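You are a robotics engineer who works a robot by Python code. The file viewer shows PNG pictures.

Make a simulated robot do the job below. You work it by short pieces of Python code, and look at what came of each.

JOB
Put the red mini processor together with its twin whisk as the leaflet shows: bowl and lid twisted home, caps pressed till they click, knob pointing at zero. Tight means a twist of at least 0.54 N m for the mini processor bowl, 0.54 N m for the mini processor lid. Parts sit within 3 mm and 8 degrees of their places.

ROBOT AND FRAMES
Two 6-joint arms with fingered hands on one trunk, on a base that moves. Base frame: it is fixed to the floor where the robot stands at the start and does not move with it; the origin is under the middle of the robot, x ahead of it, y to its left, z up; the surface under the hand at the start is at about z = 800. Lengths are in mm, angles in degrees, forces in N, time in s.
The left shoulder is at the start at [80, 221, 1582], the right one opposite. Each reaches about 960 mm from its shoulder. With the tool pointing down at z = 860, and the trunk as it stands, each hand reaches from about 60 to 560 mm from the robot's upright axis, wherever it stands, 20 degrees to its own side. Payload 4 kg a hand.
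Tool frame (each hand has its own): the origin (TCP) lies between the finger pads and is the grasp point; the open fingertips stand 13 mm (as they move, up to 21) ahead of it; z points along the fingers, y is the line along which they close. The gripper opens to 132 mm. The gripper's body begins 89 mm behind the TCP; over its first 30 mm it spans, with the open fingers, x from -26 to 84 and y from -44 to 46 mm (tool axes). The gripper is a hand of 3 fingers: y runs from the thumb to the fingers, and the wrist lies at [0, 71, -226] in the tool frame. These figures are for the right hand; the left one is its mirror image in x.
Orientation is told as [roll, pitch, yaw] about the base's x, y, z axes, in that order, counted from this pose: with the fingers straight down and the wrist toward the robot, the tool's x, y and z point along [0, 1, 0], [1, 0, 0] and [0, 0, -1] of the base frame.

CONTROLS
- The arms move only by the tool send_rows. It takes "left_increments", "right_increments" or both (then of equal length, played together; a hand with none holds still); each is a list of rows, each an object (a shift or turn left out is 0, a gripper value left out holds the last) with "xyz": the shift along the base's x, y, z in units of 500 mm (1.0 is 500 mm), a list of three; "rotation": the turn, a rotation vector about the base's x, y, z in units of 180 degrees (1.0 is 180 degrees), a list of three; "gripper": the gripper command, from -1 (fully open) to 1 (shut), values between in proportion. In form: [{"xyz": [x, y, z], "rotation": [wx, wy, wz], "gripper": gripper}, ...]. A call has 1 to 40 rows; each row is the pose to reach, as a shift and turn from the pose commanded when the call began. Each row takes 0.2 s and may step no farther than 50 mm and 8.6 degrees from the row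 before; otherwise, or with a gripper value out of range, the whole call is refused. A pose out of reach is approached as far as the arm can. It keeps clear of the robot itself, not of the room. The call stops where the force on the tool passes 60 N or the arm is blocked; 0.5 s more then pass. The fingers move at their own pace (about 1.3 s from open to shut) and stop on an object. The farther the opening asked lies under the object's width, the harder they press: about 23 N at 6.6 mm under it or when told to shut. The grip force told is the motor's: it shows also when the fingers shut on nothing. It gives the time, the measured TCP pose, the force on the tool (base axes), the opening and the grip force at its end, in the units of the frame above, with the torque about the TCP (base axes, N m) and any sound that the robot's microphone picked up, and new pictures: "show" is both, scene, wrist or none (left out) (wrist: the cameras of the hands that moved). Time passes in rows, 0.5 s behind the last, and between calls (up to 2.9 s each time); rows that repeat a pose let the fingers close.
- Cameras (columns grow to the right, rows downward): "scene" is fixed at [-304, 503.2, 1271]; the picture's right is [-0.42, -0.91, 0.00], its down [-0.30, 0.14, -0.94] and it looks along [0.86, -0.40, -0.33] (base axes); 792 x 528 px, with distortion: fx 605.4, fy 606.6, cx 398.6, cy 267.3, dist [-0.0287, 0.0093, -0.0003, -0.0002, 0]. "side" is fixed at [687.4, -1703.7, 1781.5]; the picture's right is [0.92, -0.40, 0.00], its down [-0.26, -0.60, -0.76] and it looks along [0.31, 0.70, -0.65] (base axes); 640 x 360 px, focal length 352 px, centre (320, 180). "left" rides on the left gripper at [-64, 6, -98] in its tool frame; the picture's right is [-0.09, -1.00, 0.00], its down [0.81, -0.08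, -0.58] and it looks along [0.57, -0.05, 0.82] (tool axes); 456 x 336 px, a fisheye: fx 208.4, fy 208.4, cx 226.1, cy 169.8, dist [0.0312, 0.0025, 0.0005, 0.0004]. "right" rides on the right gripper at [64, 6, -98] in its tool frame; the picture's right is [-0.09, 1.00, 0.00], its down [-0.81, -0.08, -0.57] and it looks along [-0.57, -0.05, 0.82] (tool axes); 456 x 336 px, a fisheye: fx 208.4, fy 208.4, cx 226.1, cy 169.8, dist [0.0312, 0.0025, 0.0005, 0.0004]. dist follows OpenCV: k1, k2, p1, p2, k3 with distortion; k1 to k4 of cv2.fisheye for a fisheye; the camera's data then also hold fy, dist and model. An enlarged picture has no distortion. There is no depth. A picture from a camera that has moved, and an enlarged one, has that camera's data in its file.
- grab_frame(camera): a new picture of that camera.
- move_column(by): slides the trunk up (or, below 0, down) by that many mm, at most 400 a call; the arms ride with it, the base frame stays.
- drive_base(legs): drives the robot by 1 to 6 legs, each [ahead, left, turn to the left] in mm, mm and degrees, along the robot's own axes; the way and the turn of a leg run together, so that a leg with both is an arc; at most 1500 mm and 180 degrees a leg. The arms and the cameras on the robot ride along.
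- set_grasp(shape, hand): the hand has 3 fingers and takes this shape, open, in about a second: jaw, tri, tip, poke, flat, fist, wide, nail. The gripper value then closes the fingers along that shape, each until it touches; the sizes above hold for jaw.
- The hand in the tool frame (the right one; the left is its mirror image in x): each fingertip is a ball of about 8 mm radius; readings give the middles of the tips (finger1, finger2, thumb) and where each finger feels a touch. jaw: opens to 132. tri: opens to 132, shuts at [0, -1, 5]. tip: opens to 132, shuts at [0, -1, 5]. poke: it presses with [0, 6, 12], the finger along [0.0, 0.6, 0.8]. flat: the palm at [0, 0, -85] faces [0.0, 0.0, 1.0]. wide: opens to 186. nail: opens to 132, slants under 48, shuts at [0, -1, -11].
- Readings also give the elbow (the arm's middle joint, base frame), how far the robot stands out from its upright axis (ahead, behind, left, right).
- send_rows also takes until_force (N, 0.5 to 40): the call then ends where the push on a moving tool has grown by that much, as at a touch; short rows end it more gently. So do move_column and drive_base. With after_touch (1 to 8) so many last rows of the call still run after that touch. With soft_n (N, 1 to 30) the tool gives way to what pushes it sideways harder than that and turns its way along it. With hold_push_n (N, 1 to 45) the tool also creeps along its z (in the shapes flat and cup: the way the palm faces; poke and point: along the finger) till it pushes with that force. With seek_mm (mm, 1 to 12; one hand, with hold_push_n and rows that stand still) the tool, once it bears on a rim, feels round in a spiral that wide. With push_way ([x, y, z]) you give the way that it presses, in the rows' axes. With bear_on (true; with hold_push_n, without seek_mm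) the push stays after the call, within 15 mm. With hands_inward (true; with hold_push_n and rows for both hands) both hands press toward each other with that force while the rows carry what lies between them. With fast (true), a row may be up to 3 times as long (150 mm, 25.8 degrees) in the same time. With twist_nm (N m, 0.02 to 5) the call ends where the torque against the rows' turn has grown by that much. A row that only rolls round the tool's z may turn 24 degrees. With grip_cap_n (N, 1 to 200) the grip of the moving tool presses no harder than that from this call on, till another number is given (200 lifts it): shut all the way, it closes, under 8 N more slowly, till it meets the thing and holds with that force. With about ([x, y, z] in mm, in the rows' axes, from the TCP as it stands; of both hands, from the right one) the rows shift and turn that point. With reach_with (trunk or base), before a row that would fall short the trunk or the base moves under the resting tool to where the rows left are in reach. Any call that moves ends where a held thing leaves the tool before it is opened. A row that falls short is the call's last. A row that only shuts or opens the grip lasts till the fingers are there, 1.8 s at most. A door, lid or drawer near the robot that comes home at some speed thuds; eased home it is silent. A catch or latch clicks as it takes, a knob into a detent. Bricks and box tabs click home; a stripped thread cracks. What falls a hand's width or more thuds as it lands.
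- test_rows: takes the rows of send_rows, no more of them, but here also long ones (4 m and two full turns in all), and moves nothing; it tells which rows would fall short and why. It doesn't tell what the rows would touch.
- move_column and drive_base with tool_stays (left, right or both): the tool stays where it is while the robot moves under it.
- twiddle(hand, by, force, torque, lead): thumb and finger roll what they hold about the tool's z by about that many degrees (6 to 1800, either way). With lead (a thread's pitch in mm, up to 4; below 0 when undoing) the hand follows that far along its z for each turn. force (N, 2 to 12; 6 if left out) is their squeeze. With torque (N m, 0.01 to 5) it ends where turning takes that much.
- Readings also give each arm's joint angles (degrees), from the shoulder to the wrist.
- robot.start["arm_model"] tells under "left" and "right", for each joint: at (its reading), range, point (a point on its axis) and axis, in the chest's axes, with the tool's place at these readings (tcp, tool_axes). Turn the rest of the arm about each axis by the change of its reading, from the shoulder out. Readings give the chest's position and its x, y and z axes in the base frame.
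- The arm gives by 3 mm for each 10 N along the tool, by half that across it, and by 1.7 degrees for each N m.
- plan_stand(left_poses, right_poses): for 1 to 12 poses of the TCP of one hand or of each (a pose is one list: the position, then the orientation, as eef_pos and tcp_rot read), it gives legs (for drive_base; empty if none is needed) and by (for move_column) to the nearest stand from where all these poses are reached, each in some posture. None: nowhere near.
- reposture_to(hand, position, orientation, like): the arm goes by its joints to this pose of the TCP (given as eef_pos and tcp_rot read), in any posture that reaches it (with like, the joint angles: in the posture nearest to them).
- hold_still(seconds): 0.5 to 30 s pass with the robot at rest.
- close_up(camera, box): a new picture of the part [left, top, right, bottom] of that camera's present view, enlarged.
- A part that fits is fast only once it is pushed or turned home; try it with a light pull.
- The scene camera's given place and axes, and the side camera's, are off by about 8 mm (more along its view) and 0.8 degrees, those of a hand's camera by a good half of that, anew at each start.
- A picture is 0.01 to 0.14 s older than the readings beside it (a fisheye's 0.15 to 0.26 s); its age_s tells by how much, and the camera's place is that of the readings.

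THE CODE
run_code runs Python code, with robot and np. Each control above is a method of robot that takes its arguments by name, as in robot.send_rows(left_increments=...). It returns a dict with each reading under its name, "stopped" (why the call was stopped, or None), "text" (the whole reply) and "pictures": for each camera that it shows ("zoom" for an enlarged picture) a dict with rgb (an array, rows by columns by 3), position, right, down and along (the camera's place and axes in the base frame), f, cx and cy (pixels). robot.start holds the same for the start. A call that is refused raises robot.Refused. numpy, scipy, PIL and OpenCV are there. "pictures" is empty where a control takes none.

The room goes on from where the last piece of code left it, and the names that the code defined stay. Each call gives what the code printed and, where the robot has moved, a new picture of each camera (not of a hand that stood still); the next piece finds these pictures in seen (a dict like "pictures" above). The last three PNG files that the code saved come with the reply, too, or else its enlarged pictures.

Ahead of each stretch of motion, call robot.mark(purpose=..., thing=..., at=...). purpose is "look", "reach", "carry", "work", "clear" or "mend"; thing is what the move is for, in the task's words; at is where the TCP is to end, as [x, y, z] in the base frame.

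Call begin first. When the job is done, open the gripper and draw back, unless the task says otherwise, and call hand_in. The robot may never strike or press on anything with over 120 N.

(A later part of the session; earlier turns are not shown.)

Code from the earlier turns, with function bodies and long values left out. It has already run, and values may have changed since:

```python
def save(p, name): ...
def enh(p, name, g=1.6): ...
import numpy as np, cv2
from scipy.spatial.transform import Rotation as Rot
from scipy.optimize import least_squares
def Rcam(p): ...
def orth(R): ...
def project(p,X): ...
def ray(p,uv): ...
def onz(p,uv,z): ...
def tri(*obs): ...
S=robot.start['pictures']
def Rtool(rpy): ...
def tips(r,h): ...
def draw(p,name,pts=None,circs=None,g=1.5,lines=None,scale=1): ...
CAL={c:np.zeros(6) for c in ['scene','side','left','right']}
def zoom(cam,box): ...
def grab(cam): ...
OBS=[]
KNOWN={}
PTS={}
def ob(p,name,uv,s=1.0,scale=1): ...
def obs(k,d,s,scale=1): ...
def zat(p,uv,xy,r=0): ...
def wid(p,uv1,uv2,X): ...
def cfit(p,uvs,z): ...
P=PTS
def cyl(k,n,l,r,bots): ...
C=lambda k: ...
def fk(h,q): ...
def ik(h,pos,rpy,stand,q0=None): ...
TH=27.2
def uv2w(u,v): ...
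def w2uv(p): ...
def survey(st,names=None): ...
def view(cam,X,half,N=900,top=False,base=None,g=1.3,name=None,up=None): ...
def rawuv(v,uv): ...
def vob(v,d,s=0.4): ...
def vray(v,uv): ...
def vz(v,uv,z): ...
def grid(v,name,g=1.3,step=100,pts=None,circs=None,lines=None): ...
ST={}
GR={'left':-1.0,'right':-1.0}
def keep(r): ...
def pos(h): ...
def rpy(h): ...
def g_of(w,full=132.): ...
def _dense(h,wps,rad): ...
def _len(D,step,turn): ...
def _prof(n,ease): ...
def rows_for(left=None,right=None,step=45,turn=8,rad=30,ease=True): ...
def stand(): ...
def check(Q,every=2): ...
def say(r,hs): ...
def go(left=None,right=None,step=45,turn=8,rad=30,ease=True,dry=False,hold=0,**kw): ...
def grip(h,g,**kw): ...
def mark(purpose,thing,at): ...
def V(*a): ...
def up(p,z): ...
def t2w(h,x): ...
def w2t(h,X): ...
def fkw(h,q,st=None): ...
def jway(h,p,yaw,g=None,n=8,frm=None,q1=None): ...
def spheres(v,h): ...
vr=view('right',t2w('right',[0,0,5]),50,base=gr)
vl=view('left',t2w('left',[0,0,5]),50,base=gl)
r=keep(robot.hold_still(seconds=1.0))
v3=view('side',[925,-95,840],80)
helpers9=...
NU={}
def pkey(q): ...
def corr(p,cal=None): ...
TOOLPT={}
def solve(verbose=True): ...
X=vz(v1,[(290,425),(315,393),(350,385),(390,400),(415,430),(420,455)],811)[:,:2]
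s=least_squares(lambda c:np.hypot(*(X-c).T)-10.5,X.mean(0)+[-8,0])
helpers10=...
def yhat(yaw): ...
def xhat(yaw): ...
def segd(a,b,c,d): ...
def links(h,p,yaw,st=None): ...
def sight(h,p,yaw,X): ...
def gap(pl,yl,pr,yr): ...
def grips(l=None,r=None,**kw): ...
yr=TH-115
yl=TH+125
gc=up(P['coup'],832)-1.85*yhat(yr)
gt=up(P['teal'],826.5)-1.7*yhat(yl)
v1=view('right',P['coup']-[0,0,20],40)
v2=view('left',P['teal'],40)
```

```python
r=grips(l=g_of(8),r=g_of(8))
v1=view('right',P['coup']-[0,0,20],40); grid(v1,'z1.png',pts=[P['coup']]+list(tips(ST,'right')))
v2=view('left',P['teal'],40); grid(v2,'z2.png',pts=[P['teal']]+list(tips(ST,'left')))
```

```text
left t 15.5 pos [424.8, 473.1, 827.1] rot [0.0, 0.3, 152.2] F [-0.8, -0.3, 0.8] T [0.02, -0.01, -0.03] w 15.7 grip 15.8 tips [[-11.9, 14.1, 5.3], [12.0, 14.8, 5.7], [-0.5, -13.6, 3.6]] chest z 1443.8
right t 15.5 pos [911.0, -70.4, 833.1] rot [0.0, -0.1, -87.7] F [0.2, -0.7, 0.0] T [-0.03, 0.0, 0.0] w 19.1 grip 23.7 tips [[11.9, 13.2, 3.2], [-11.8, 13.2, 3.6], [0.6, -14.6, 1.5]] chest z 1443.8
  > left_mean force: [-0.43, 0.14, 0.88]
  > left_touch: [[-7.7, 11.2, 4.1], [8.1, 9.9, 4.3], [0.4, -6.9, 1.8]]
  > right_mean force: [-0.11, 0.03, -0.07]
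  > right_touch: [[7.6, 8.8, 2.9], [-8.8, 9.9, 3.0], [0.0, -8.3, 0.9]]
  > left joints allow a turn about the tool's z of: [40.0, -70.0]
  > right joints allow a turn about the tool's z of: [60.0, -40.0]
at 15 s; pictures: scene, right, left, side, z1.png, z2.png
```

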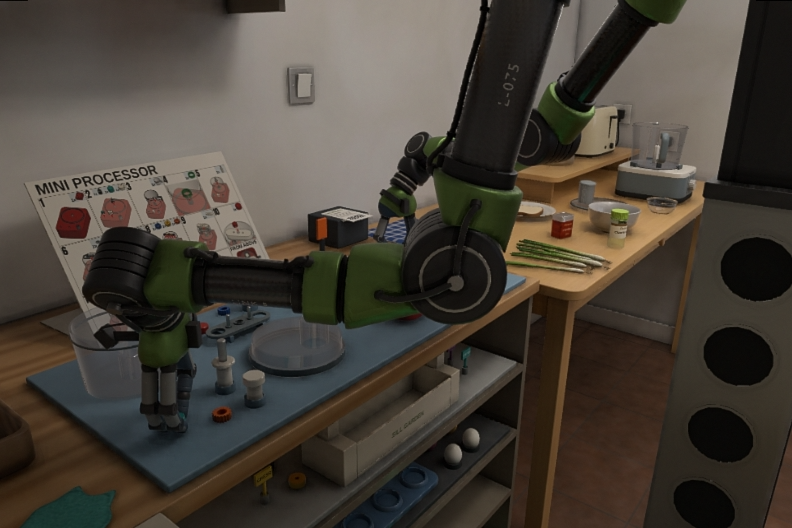

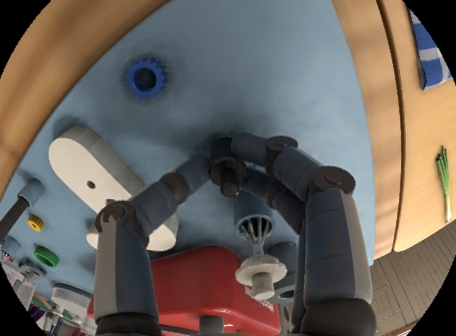

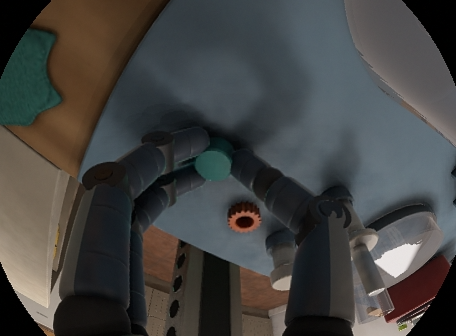

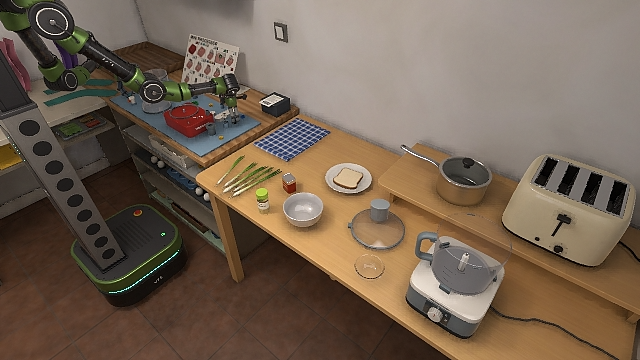

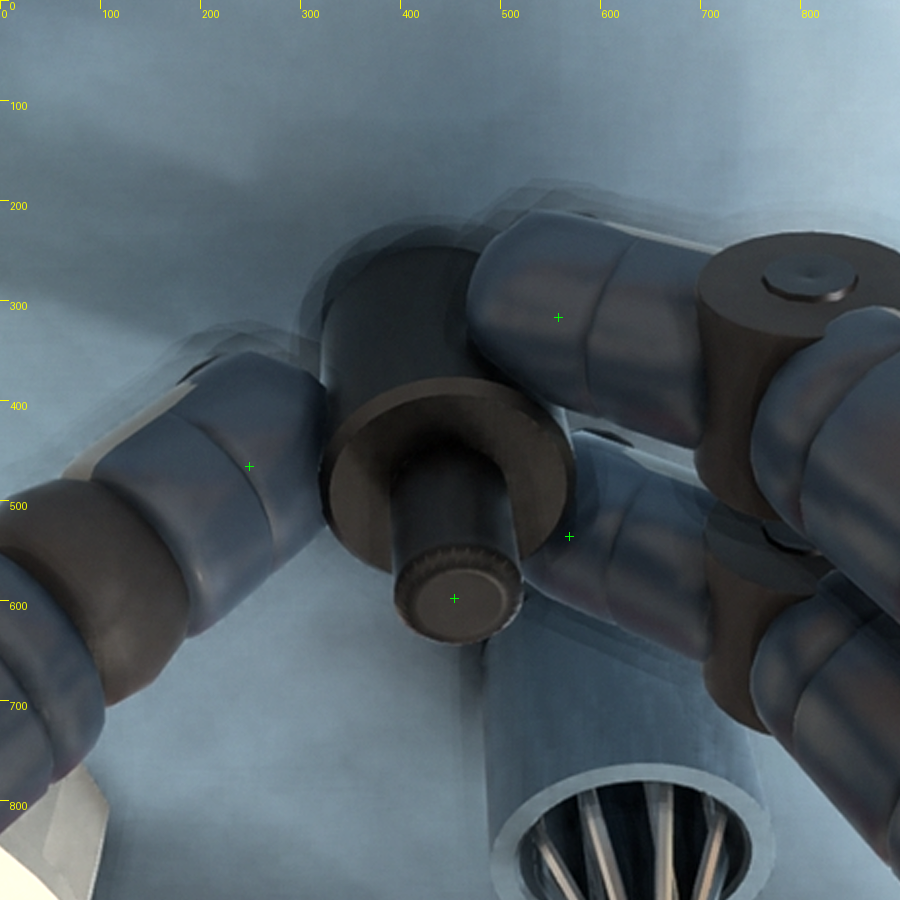

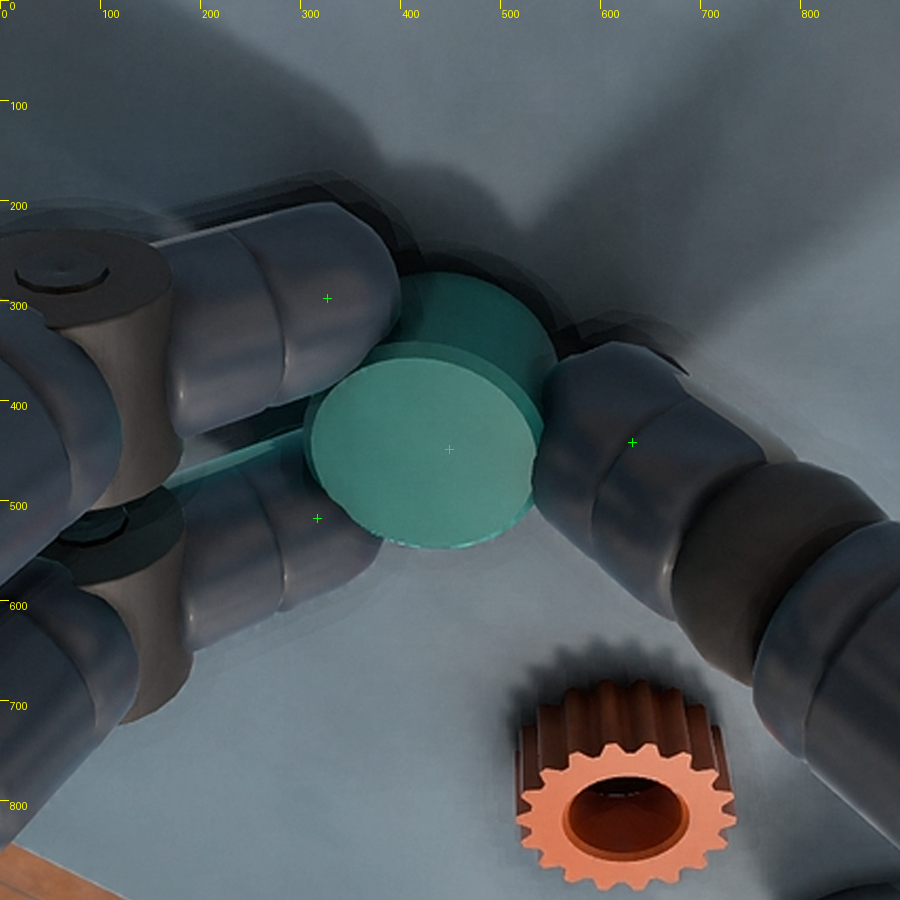

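```python
mark('mend','button',pos('left')-[0,0,1])
r=go([(pos('left')-[0,0,1.0],None,g_of(27))],hold=1)
r=grips(l=g_of(8),grip_cap_n=6)
v2=view('left',P['teal'],40); grid(v2,'z2.png',pts=[P['teal']]+list(tips(ST,'left')))
v3=view('scene',P['teal'],40); grid(v3,'z1.png',pts=[P['teal']]+list(tips(ST,'left')),g=2)
```

```text
left t 16.5 pos [424.3, 471.8, 825.3] rot [0.0, 0.3, 152.2] F [0.2, -0.2, 0.8] T [0.0, 0.02, -0.02] w 26.4 grip 0.2 tips [[-11.8, 20.1, 4.0], [12.2, 20.2, 3.6], [1.4, -19.3, 3.3]] chest z 1443.8
  > left_touch: [[-9.6, 19.4, 13.6], [13.4, 19.2, 13.6], -]
  > right_touch: [[8.9, 9.4, 2.7], [-9.8, 9.8, 3.2], [0.2, -8.5, 0.3]]
  > left joints allow a turn about the tool's z of: [40.0, -70.0]
left t 17.4 pos [423.2, 473.9, 826.2] rot [-0.1, 0.0, 152.2] F [-2.0, 0.0, 2.7] T [-0.03, 0.09, -0.03] w 15.7 grip 5.9 tips [[-12.5, 14.2, 4.5], [12.3, 17.2, 5.2], [0.1, -16.2, 4.3]] chest z 1443.8
  > left_mean force: [-1.24, 0.99, 3.89]
  > left_touch: [[-9.3, 9.6, 9.4], [10.3, 13.6, 10.4], [-0.4, -9.2, 3.9]]
  > right_mean force: [0.07, -0.2, 0.12]
  > right_touch: [[7.9, 10.1, 2.7], [-8.4, 9.6, 3.3], [-0.6, -8.0, 1.1]]
  > left joints allow a turn about the tool's z of: [40.0, -70.0]
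at 17 s; pictures: scene, side, z2.png, z1.png
```

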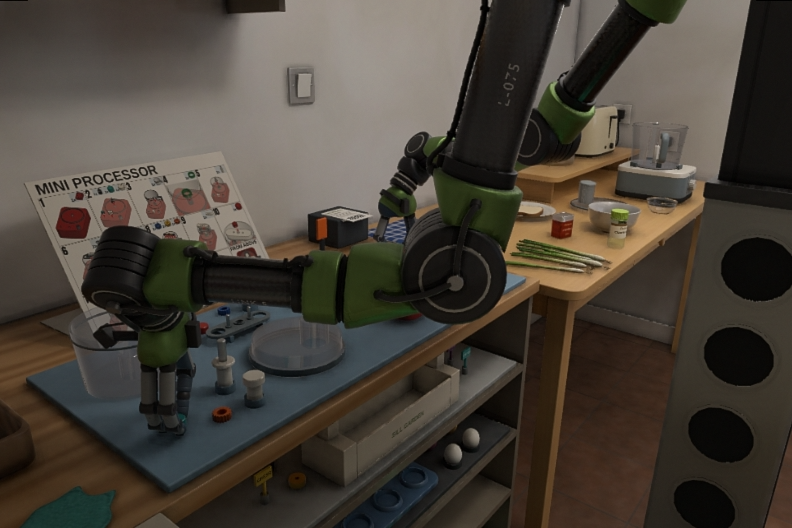

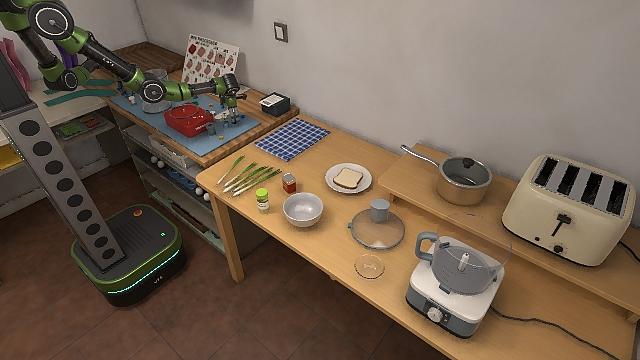

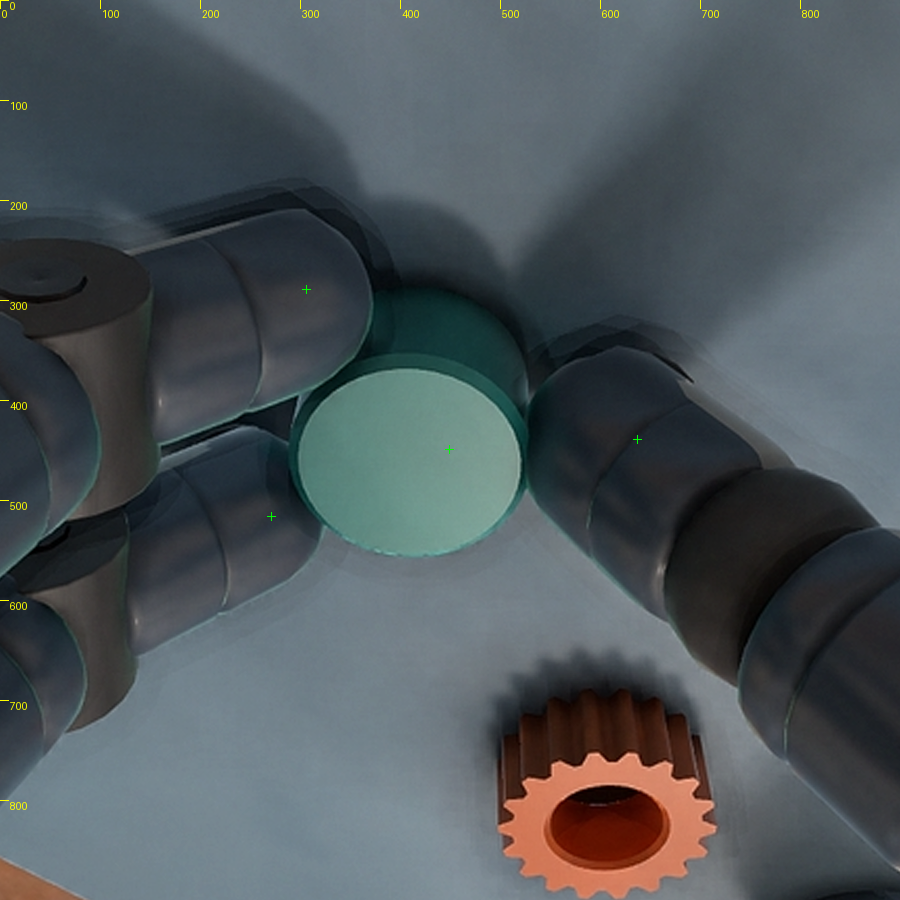

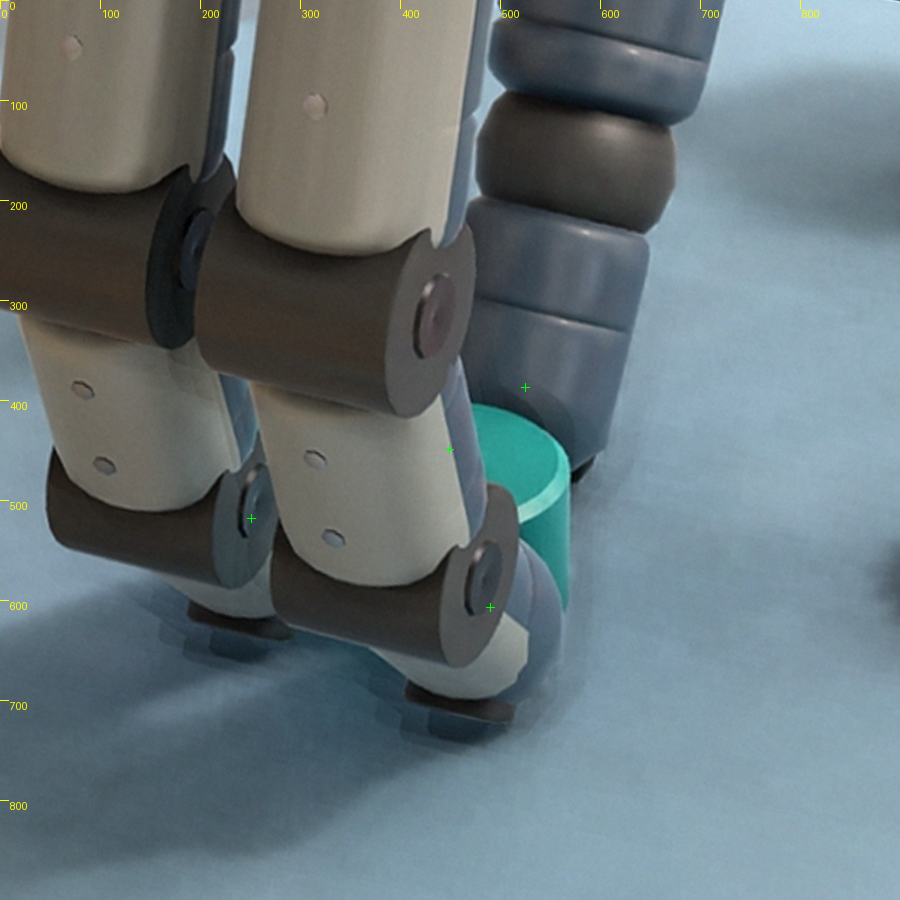

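```python
helpers11=r'''
EST={}; ESR={}
def mpos(h): return np.array(ST[h+'_eef_pos'],float)
def pos(h): return EST[h].copy() if h in EST else mpos(h)
def rpy(h): return ESR[h].copy() if h in ESR else np.array(ST[h+'_tcp_rot'],float)
def t2w(h,x): return mpos(h)+Rtool(ST[h+'_tcp_rot'])@np.array(x,float)
def w2t(h,X): return Rtool(ST[h+'_tcp_rot']).T@(np.array(X,float)-mpos(h))
def reset(h): EST.pop(h,None); ESR.pop(h,None)
def go(left=None,right=None,step=45,turn=8,rad=30,ease=True,dry=False,hold=0,**kw):
    rows,Q=rows_for(left,right,step,turn,rad,ease)
    if dry:
        check(Q); print(robot.test_rows(**{k:v[:40] for k,v in rows.items()})['text'].split('fingertips')[0]); return
    for k in rows: rows[k]+= [rows[k][-1]]*hold
    r=keep(robot.send_rows(**rows,**kw))
    for h in Q:
        GR[h]=float(np.clip(Q[h][-1,6],-1,1))
        k=Q[h][-1]; d=mpos(h)-k[:3]; dr=(np.array(r[h+'_tcp_rot'])-k[3:6]+180)%360-180
        if r.get('stopped') or any(x in kw for x in('hold_push_n','soft_n','reach_with')) or np.abs(d).max()>3.5: reset(h); print('  (%s off plan by'%h,d,dr,')')
        else:
            f=0.35 if np.linalg.norm(r[h+'_ft_force'])<2.5 else 0
            EST[h]=k[:3]+f*d; ESR[h]=k[3:6]+f*dr; print('  (%s est'%h,EST[h],'meas-plan',d,dr,')')
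    say(r,list(Q)); return r
'''
open('helpers.py','a').write(helpers11); exec(helpers11)
EST['right']=V(910.7,-70.9,832.8); EST['left']=V(424.0,473.0,825.3)
for p,y in (([540,170,960],105),([560,150,960],105),([540,130,960],100),([520,150,960],105)):
    print(p,sight('left',p,TH+y,[686,26,905]),gap(p,TH+y,[686,26,930],TH-112))
Lw=[(up(pos('left'),940),TH+125),(V(540,150,960),TH+105)]
Rw=[(up(pos('right'),955),TH-115),(V(740,2,955),TH-115),(up(P['shaft'],932)-1.5*yhat(TH-115),TH-115)]
go(Lw,Rw,dry=True,rad=50)
```

```text
[540, 170, 960] ([55, 18, 115, 60, 36], 0.0, 21) 111
[560, 150, 960] ([47, 20, 119, 62, 27], 0.0, 23) 83
[540, 130, 960] ([57, 27, 108, 48, 0], 0.0, 22) 86
[520, 150, 960] ([69, 28, 102, 44, 10], 0.0, 22) 113
left rows 12 joint margins [21, 11, 11, 14, 18, 22, 23] end q [-16.  -4.   0. 120.  33. -92. 130.]
right rows 12 joint margins [34, 25, 19, 19, 21, 26, 27] end q [ -6.   2.   0. 109.  33. -88. 127.]
every row is in reach
left
at 17 s; pictures: scene, side
```

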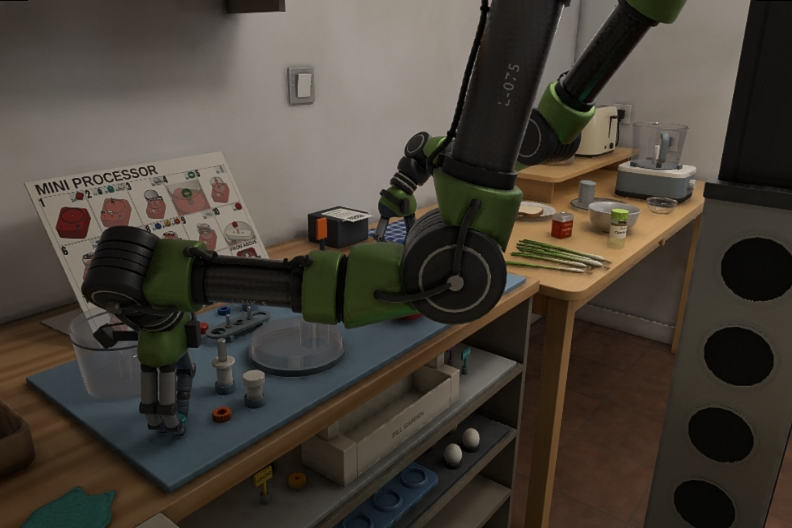

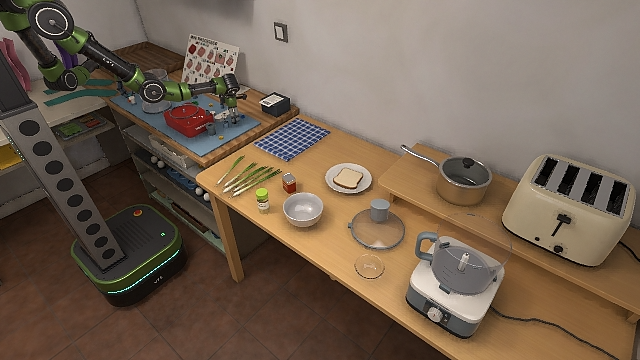

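```python
Lw=[(up(pos('left'),945),TH+125),(V(540,165,960),TH+105)]
mark('carry','coupling',Rw[-1][0])
r=go(Lw,Rw,rad=40)
X=t2w('right',[0,1.5,15])
v1=view('right',up(P['shaft'],910),40); grid(v1,'z1.png',pts=[P['shaft']])
v2=view('scene',up(P['shaft'],915),40); grid(v2,'z2.png',pts=[P['shaft']],g=1.8)
v3=view('side',up(P['shaft'],915),50); grid(v3,'z3.png',pts=[P['shaft']])
```

```text
(left est [540.1 164.9 960. ] meas-plan [ 0.2 -0.3  0.1] [0.  0.3 0.4] )
  (right est [685.9  27.7 932.7] meas-plan [-0.7  0.7  2.1] [-0.1  0.1  0. ] )
left t 20.4 pos [540.2, 164.7, 960.1] rot [0.0, 0.3, 132.6] F [0.5, 0.1, -0.6] T [0.0, -0.04, -0.01] w 15.1 grip 6.5 tips [[-12.6, 12.6, 5.2], [11.8, 14.3, 4.7], [0.0, -16.0, 3.8]] chest z 1444.1
right t 20.4 pos [685.5, 28.1, 934.1] rot [-0.1, 0.1, -87.8] F [-0.6, -0.5, -1.6] T [0.01, -0.01, -0.01] w 18.0 grip 23.1 tips [[12.0, 11.9, 4.0], [-11.8, 13.2, 3.6], [-0.2, -14.0, 1.9]] chest z 1444.1
  > left_touch: [[-8.3, 8.2, 4.1], [7.0, 10.4, 4.3], [-0.2, -9.4, 3.0]]
  > right_touch: [[8.6, 9.4, 3.7], [-10.0, 9.6, 2.5], [0.1, -9.2, 1.2]]
  > left joints allow a turn about the tool's z of: [30.0, -40.0]
  > right joints allow a turn about the tool's z of: [40.0, -40.0]
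at 20 s; pictures: scene, right, left, side, z1.png, z2.png, z3.png
```

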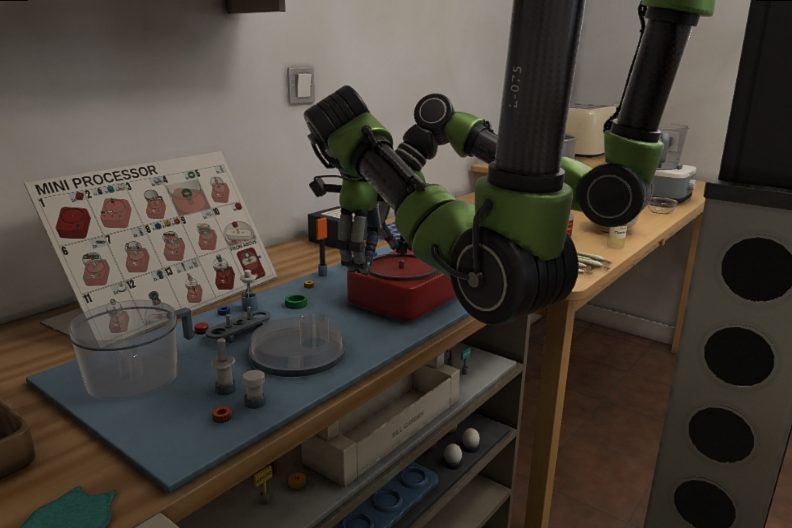

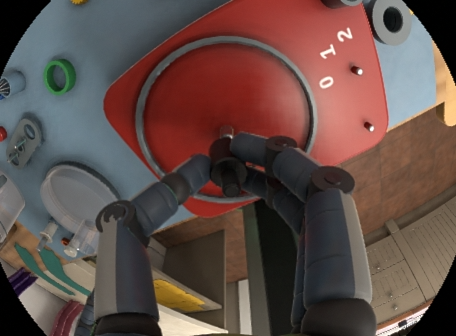

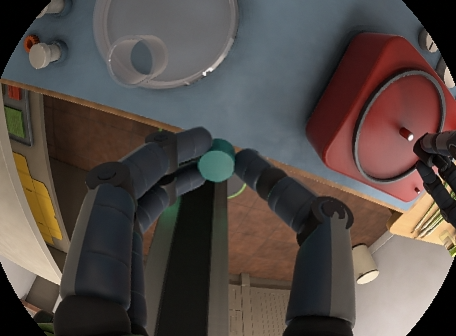

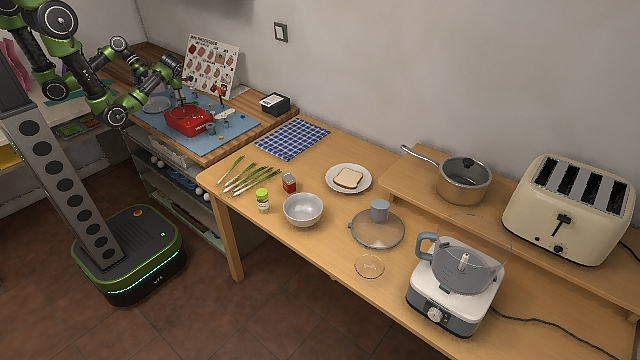

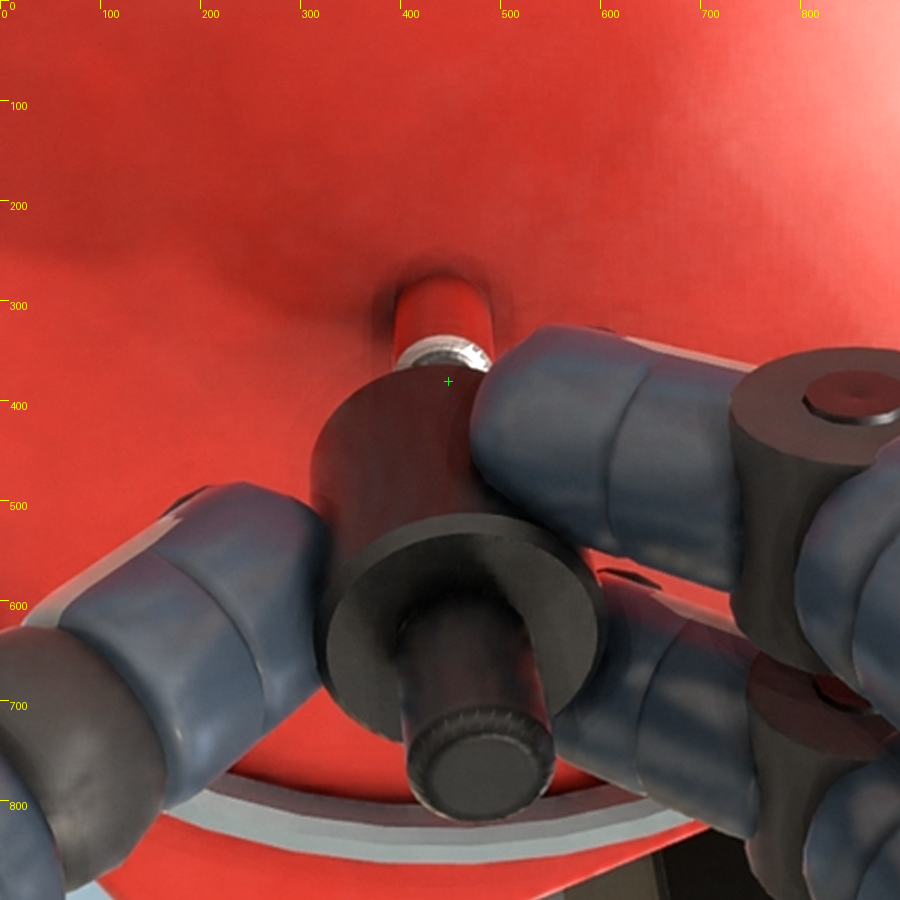

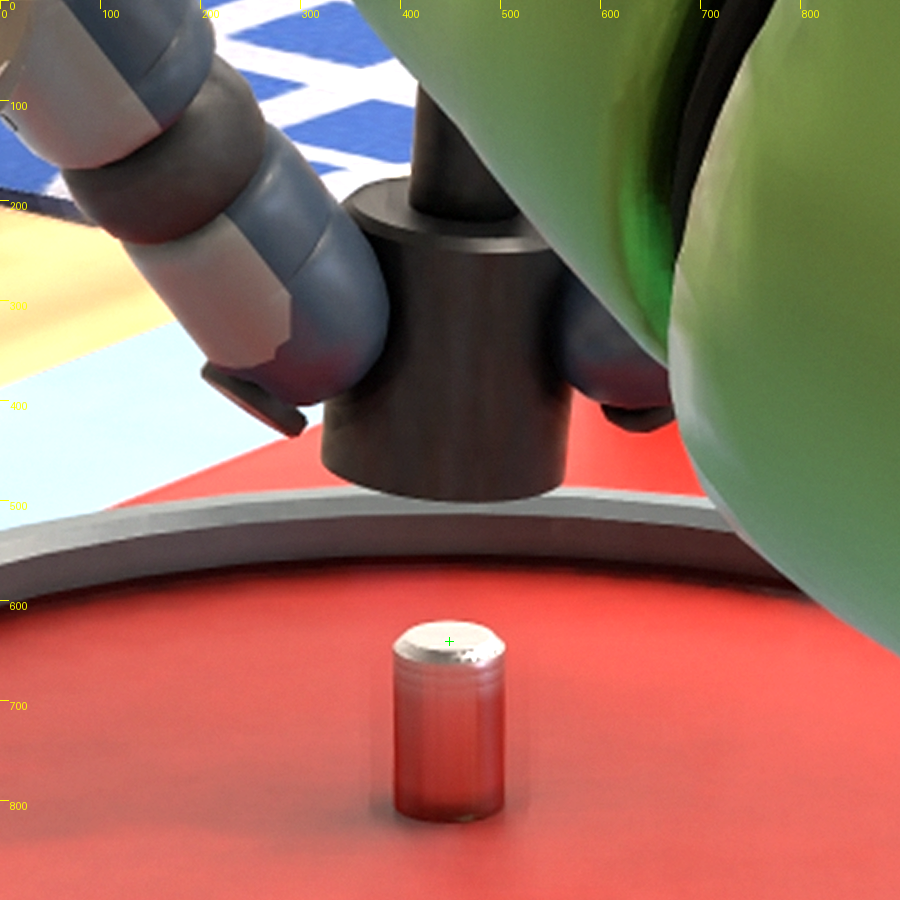

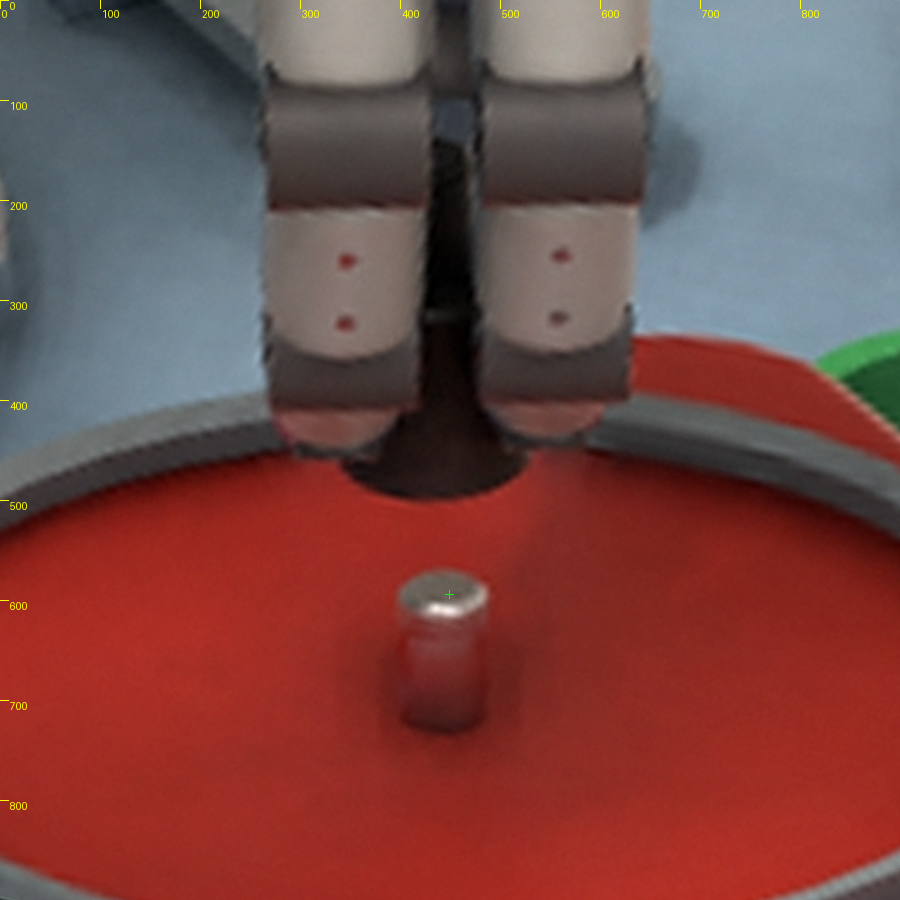

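```python
vob(v1,dict(shaft=(445,378)),0.3); vob(v2,dict(shaft=(449,638)),0.25); vob(v3,dict(shaft=(444,592)),0.5)
v4=view('left',up(P['shaft'],900),90); grid(v4,'z1.png',pts=[P['shaft'],P['bpin'],P['kpin'],P['holder']])
v5=view('right',up(P['kpin'],890),75,top=True); grid(v5,'z2.png',pts=[P['shaft'],P['bpin'],P['kpin'],P['holder']])
solve(['shaft'])
B,e=tri(vray(v1,(441,478)),vray(v2,(444,461)),vray(v3,(435,448))); T_,e2=tri(vray(v1,(460,633)),vray(v2,(462,207)))
print(B,e,T_,e2,'tilt',np.degrees((T_-B)[:2]/(T_-B)[2]),'offset',B-P['shaft'])
```

```text
scene [-1.62, -3.54, -3.61, 0.52, -0.38, 0.79] sd [2.41, 2.02, 1.72, 0.11, 0.12, 0.12]
side [-1.76, 5.34, 1.61, -0.05, 0.28, -0.3] sd [3.66, 4.06, 5.81, 0.14, 0.13, 0.13]
left [2.3, -1.28, 1.56, 0.1, -0.2, -0.29] sd [0.85, 0.6, 0.83, 0.2, 0.31, 0.21]
right [0.44, -4.04, -1.21, 0.21, -0.14, -0.4] sd [0.46, 0.46, 0.73, 0.13, 0.11, 0.1]
pose noise [[-0.1, 0.0, -0.2], [0.0, -0.2, -0.1], [-0.4, -0.3, -0.3], [1.4, 0.3, 0.1], [-0.2, -0.1, 0.1], [-0.1, 0.4, 0.3]]
shaft [686.3  26.  897.1] sd [0.5 0.4 0.6] [('si', 0.4), ('sc', 0.1), ('ri', 0.9), ('si', 1.2), ('ri', 0.2), ('ri', 0.1), ('sc', 0.1), ('si', 0.4)]
[685.2  26.8 914.4] [0.4 0.2 0.4] [685.9  25.1 937.4] [0.1 0.1] tilt [ 1.6 -4.3] offset [-1.1  0.8 17.3]
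at 20 s; pictures: z1.png, z2.png
```

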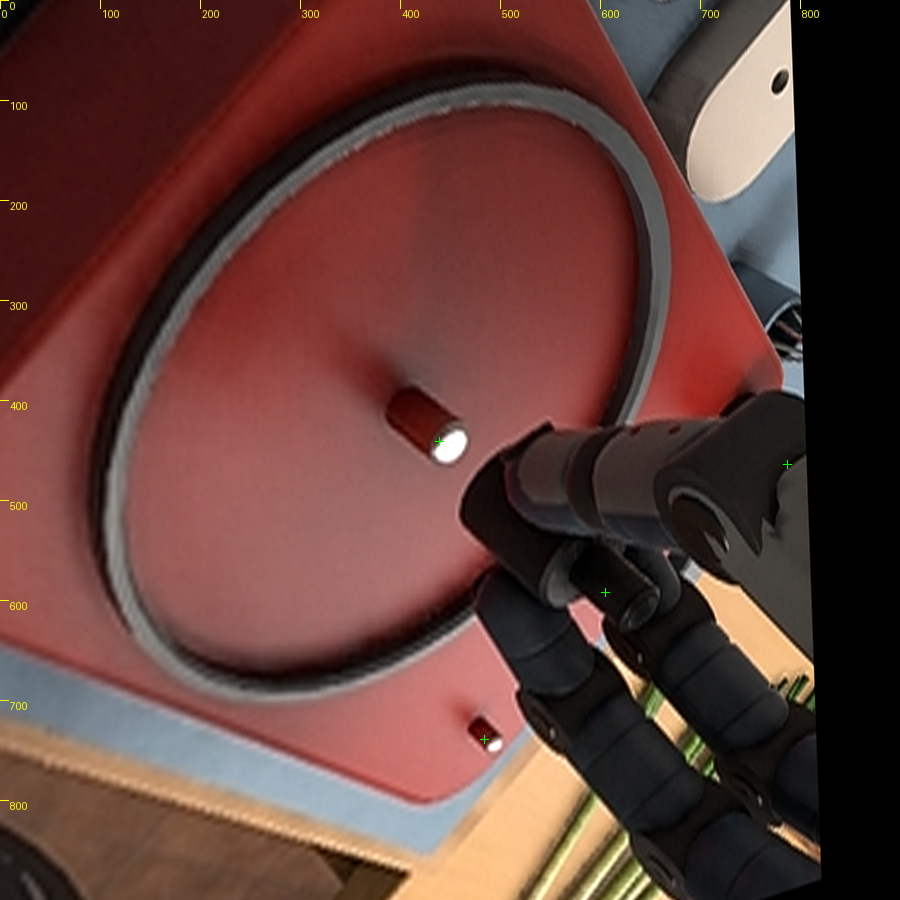

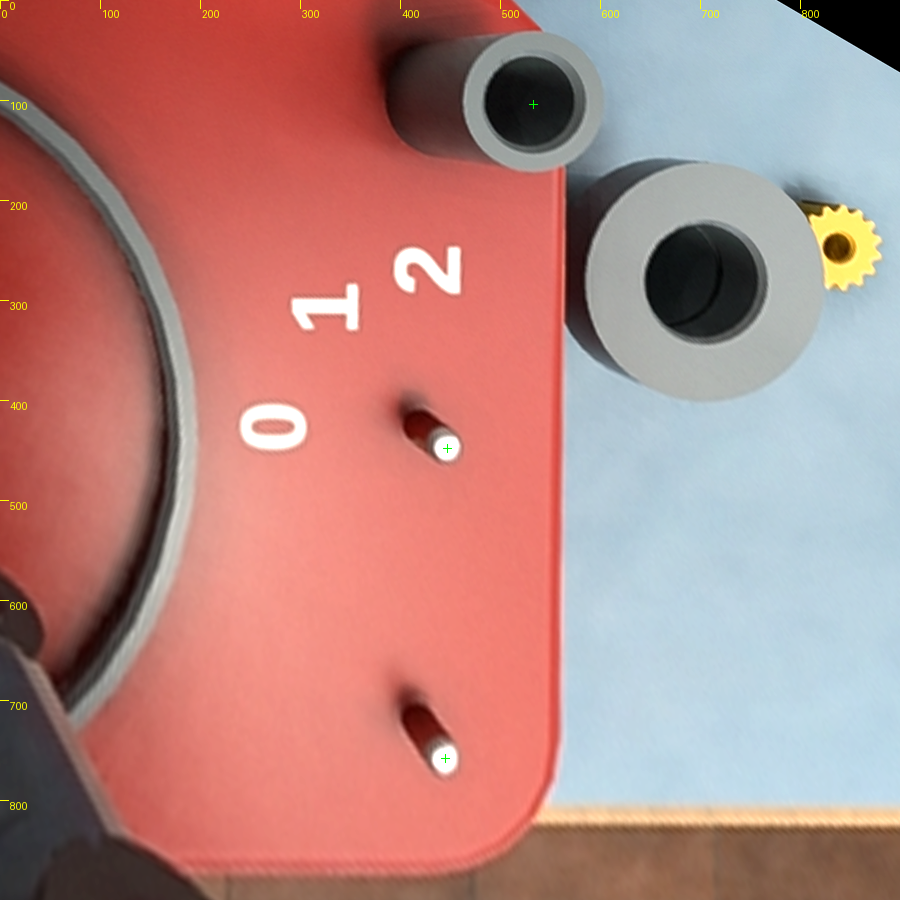

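```python
vob(v5,dict(kpin=(447,448),bpin=(445,759),holder=(534,102),sleeve=(706,282),yel2=(839,248)),0.3)
vob(v4,dict(shaft=(451,445),bpin=(494,744)),0.5)
solve(['shaft','bpin','kpin','holder','sleeve','yel2'])
helpers12=r'''
def aligned(h,B,tgt,axis=None,dyaw=0):
    """TCP pose that brings the held point B to tgt, with the held axis upright"""
    Rr=Rot.identity()
    if axis is not None:
        a=np.array(axis,float); a/=np.linalg.norm(a); w=np.cross(a,[0,0,1]); n=np.linalg.norm(w)
        if n>1e-6: Rr=Rot.from_rotvec(w/n*np.arcsin(n))
    Rr=Rot.from_euler('z',dyaw,degrees=True)*Rr
    p=np.array(tgt,float)+Rr.apply(pos(h)-B)
    return p,(Rr*Rot.from_euler('xyz',rpy(h),degrees=True)).as_euler('xyz',degrees=True)
'''
open('helpers.py','a').write(helpers12); exec(helpers12)
ax=V(np.tan(np.radians(1.2)),-np.tan(np.radians(3.8)),1)
p1,a1=aligned('right',B,up(P['shaft'],902),ax)
print(p1,a1)
mark('carry','coupling',p1-[0,0,21])
r=go(right=[(p1,a1),(p1-[0,0,23],a1)],step=5,rad=2,ease=False,until_force=6)
v2=view('scene',up(P['shaft'],900),40); grid(v2,'z2.png',pts=[P['shaft']],g=1.8)
```

```text
scene [-1.69, -3.08, -3.99, 0.48, -0.38, 0.8] sd [2.28, 1.95, 1.69, 0.1, 0.11, 0.11]
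side [-2.05, 4.94, 0.98, -0.05, 0.26, -0.28] sd [3.53, 3.9, 5.77, 0.14, 0.13, 0.12]
left [2.99, -1.22, 1.96, 0.03, 0.09, -0.26] sd [0.68, 0.58, 0.79, 0.19, 0.21, 0.14]
right [0.4, -4.03, -1.55, 0.23, -0.15, -0.4] sd [0.44, 0.43, 0.67, 0.1, 0.1, 0.1]
pose noise [[-0.2, -0.2, -0.0], [-0.2, 0.2, -0.4], [-0.4, -0.4, -0.1], [1.5, 0.2, 0.2], [-0.1, -0.2, 0.1], [-0.2, 0.4, 0.3]]
bpin [690.2 -97.4 890.2] sd [0.5 0.5 0.7] [('si', 0.3), ('sc', 0.3), ('ri', 0.4), ('ri', 0.3), ('ri', 0.1), ('ri', 0.2), ('le', 0.2)]
holder [790.  -51.3 905.6] sd [0.5 0.5 0.7] [('si', 0.8), ('sc', 0.4), ('ri', 0.3), ('ri', 0.2), ('ri', 0.1), ('ri', 0.1), ('ri', 0.1)]
kpin [736.5 -74.2 889.9] sd [0.5 0.5 0.7] [('si', 0.6), ('sc', 0.1), ('ri', 0.3), ('ri', 0.2), ('ri', 0.1), ('ri', 0.1)]
shaft [686.5  26.  897.4] sd [0.5 0.4 0.6] [('si', 0.3), ('sc', 0.2), ('ri', 0.8), ('si', 1.1), ('ri', 0.3), ('ri', 0.2), ('sc', 0.1), ('si', 0.5), ('le', 0.2)]
sleeve [ 785.9 -124.6  862.1] sd [0.6 0.6 0.8] [('ri', 0.5), ('si', 1.4), ('ri', 0.2), ('ri', 0.2)]
yel2 [ 816.2 -186.2  821.1] sd [0.6 0.6 0.8] [('ri', 0.3), ('si', 1.1), ('ri', 0.1)]
[686.8  28.  920.3] [  1.   -3.8 -87.8]
  (right off plan by [-0.1  0.8  6.8] [-0.2  0.4  0.1] )
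STOPPED: stopped in row 8 (right hand): the force on the tool changed by as much as was asked; the commanded pose now lies on the row's line, as far along as the tool got
right t 22.7 pos [686.7, 28.8, 904.1] rot [0.8, -3.4, -87.7] F [-0.3, 0.4, -1.9] T [0.04, 0.0, 0.01] w 18.1 grip 23.0 tips [[12.0, 11.9, 4.0], [-11.5, 12.9, 4.4], [-0.4, -15.6, 2.0]] chest z 1444.0
  > left_touch: [[-8.4, 8.5, 4.7], [7.0, 9.5, 4.2], [-0.4, -9.5, 3.9]]
  > right_touch: [[8.7, 8.9, 1.5], [-9.9, 8.5, 2.7], [0.7, -8.7, 1.3]]
  > right joints allow a turn about the tool's z of: [40.0, -50.0]
  > stopped in row 8 (right hand): the force on the tool changed by as much as was asked; the commanded pose now lies on the row's line, as far along as the tool got
at 23 s; pictures: scene, right, side, z2.png
```

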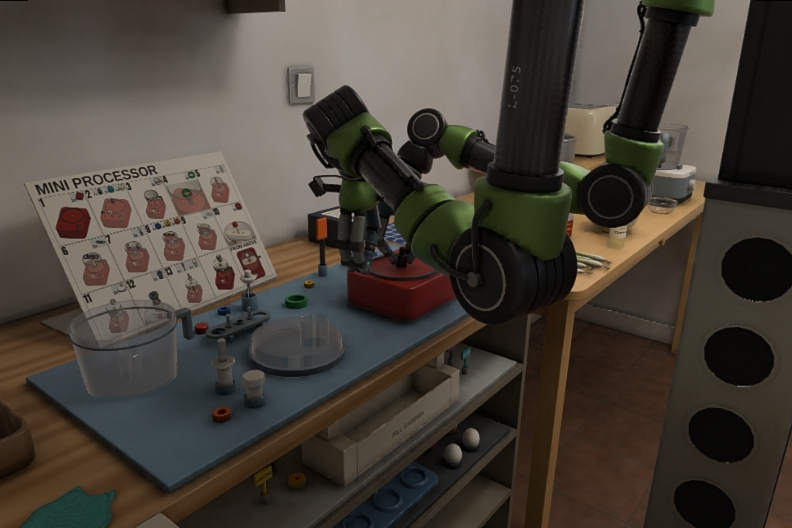

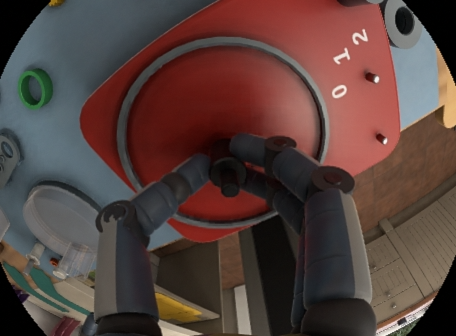

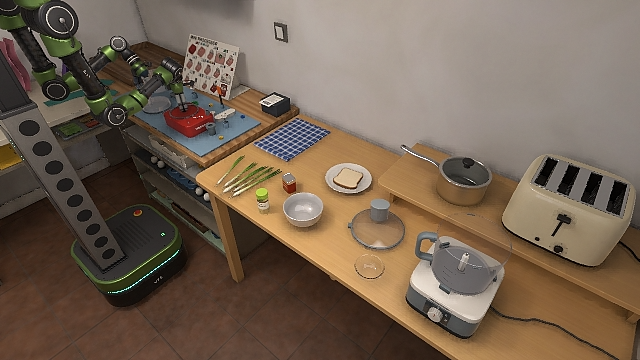

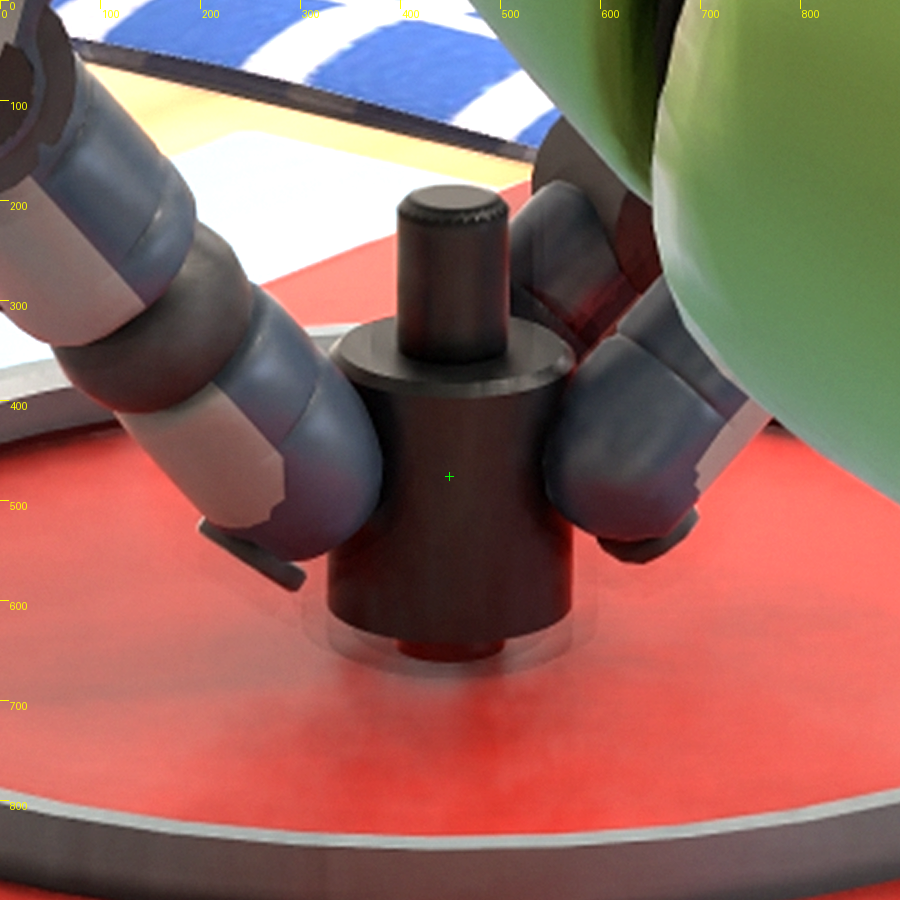

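```python
mark('work','coupling',pos('right')-[0,0,4])
r=go(right=[(pos('right')-[0,0,10],None)],step=2,ease=False,until_force=20)
v2=view('scene',up(P['shaft'],900),40); grid(v2,'z2.png',pts=[P['shaft']],g=1.8)
```

```text
(right off plan by [ 0.4 -1.8  5. ] [0.1 0.  0. ] )
right t 24.2 pos [687.1, 27.0, 899.1] rot [0.9, -3.4, -87.7] F [-0.4, -3.1, 10.4] T [-0.03, -0.02, -0.01] w 18.4 grip 23.2 tips [[12.7, 11.8, 2.5], [-11.5, 12.9, 4.4], [0.5, -14.3, 1.3]] chest z 1442.6
  > left_touch: [[-8.1, 7.9, 4.7], [7.4, 9.7, 4.2], [0.0, -9.2, 3.2]]
  > right_touch: [[8.6, 8.5, 3.1], [-9.3, 8.7, 3.6], [0.4, -9.2, 2.3]]
  > right joints allow a turn about the tool's z of: [40.0, -50.0]
  > heard: snap
at 24 s; pictures: scene, right, side, z2.png
```

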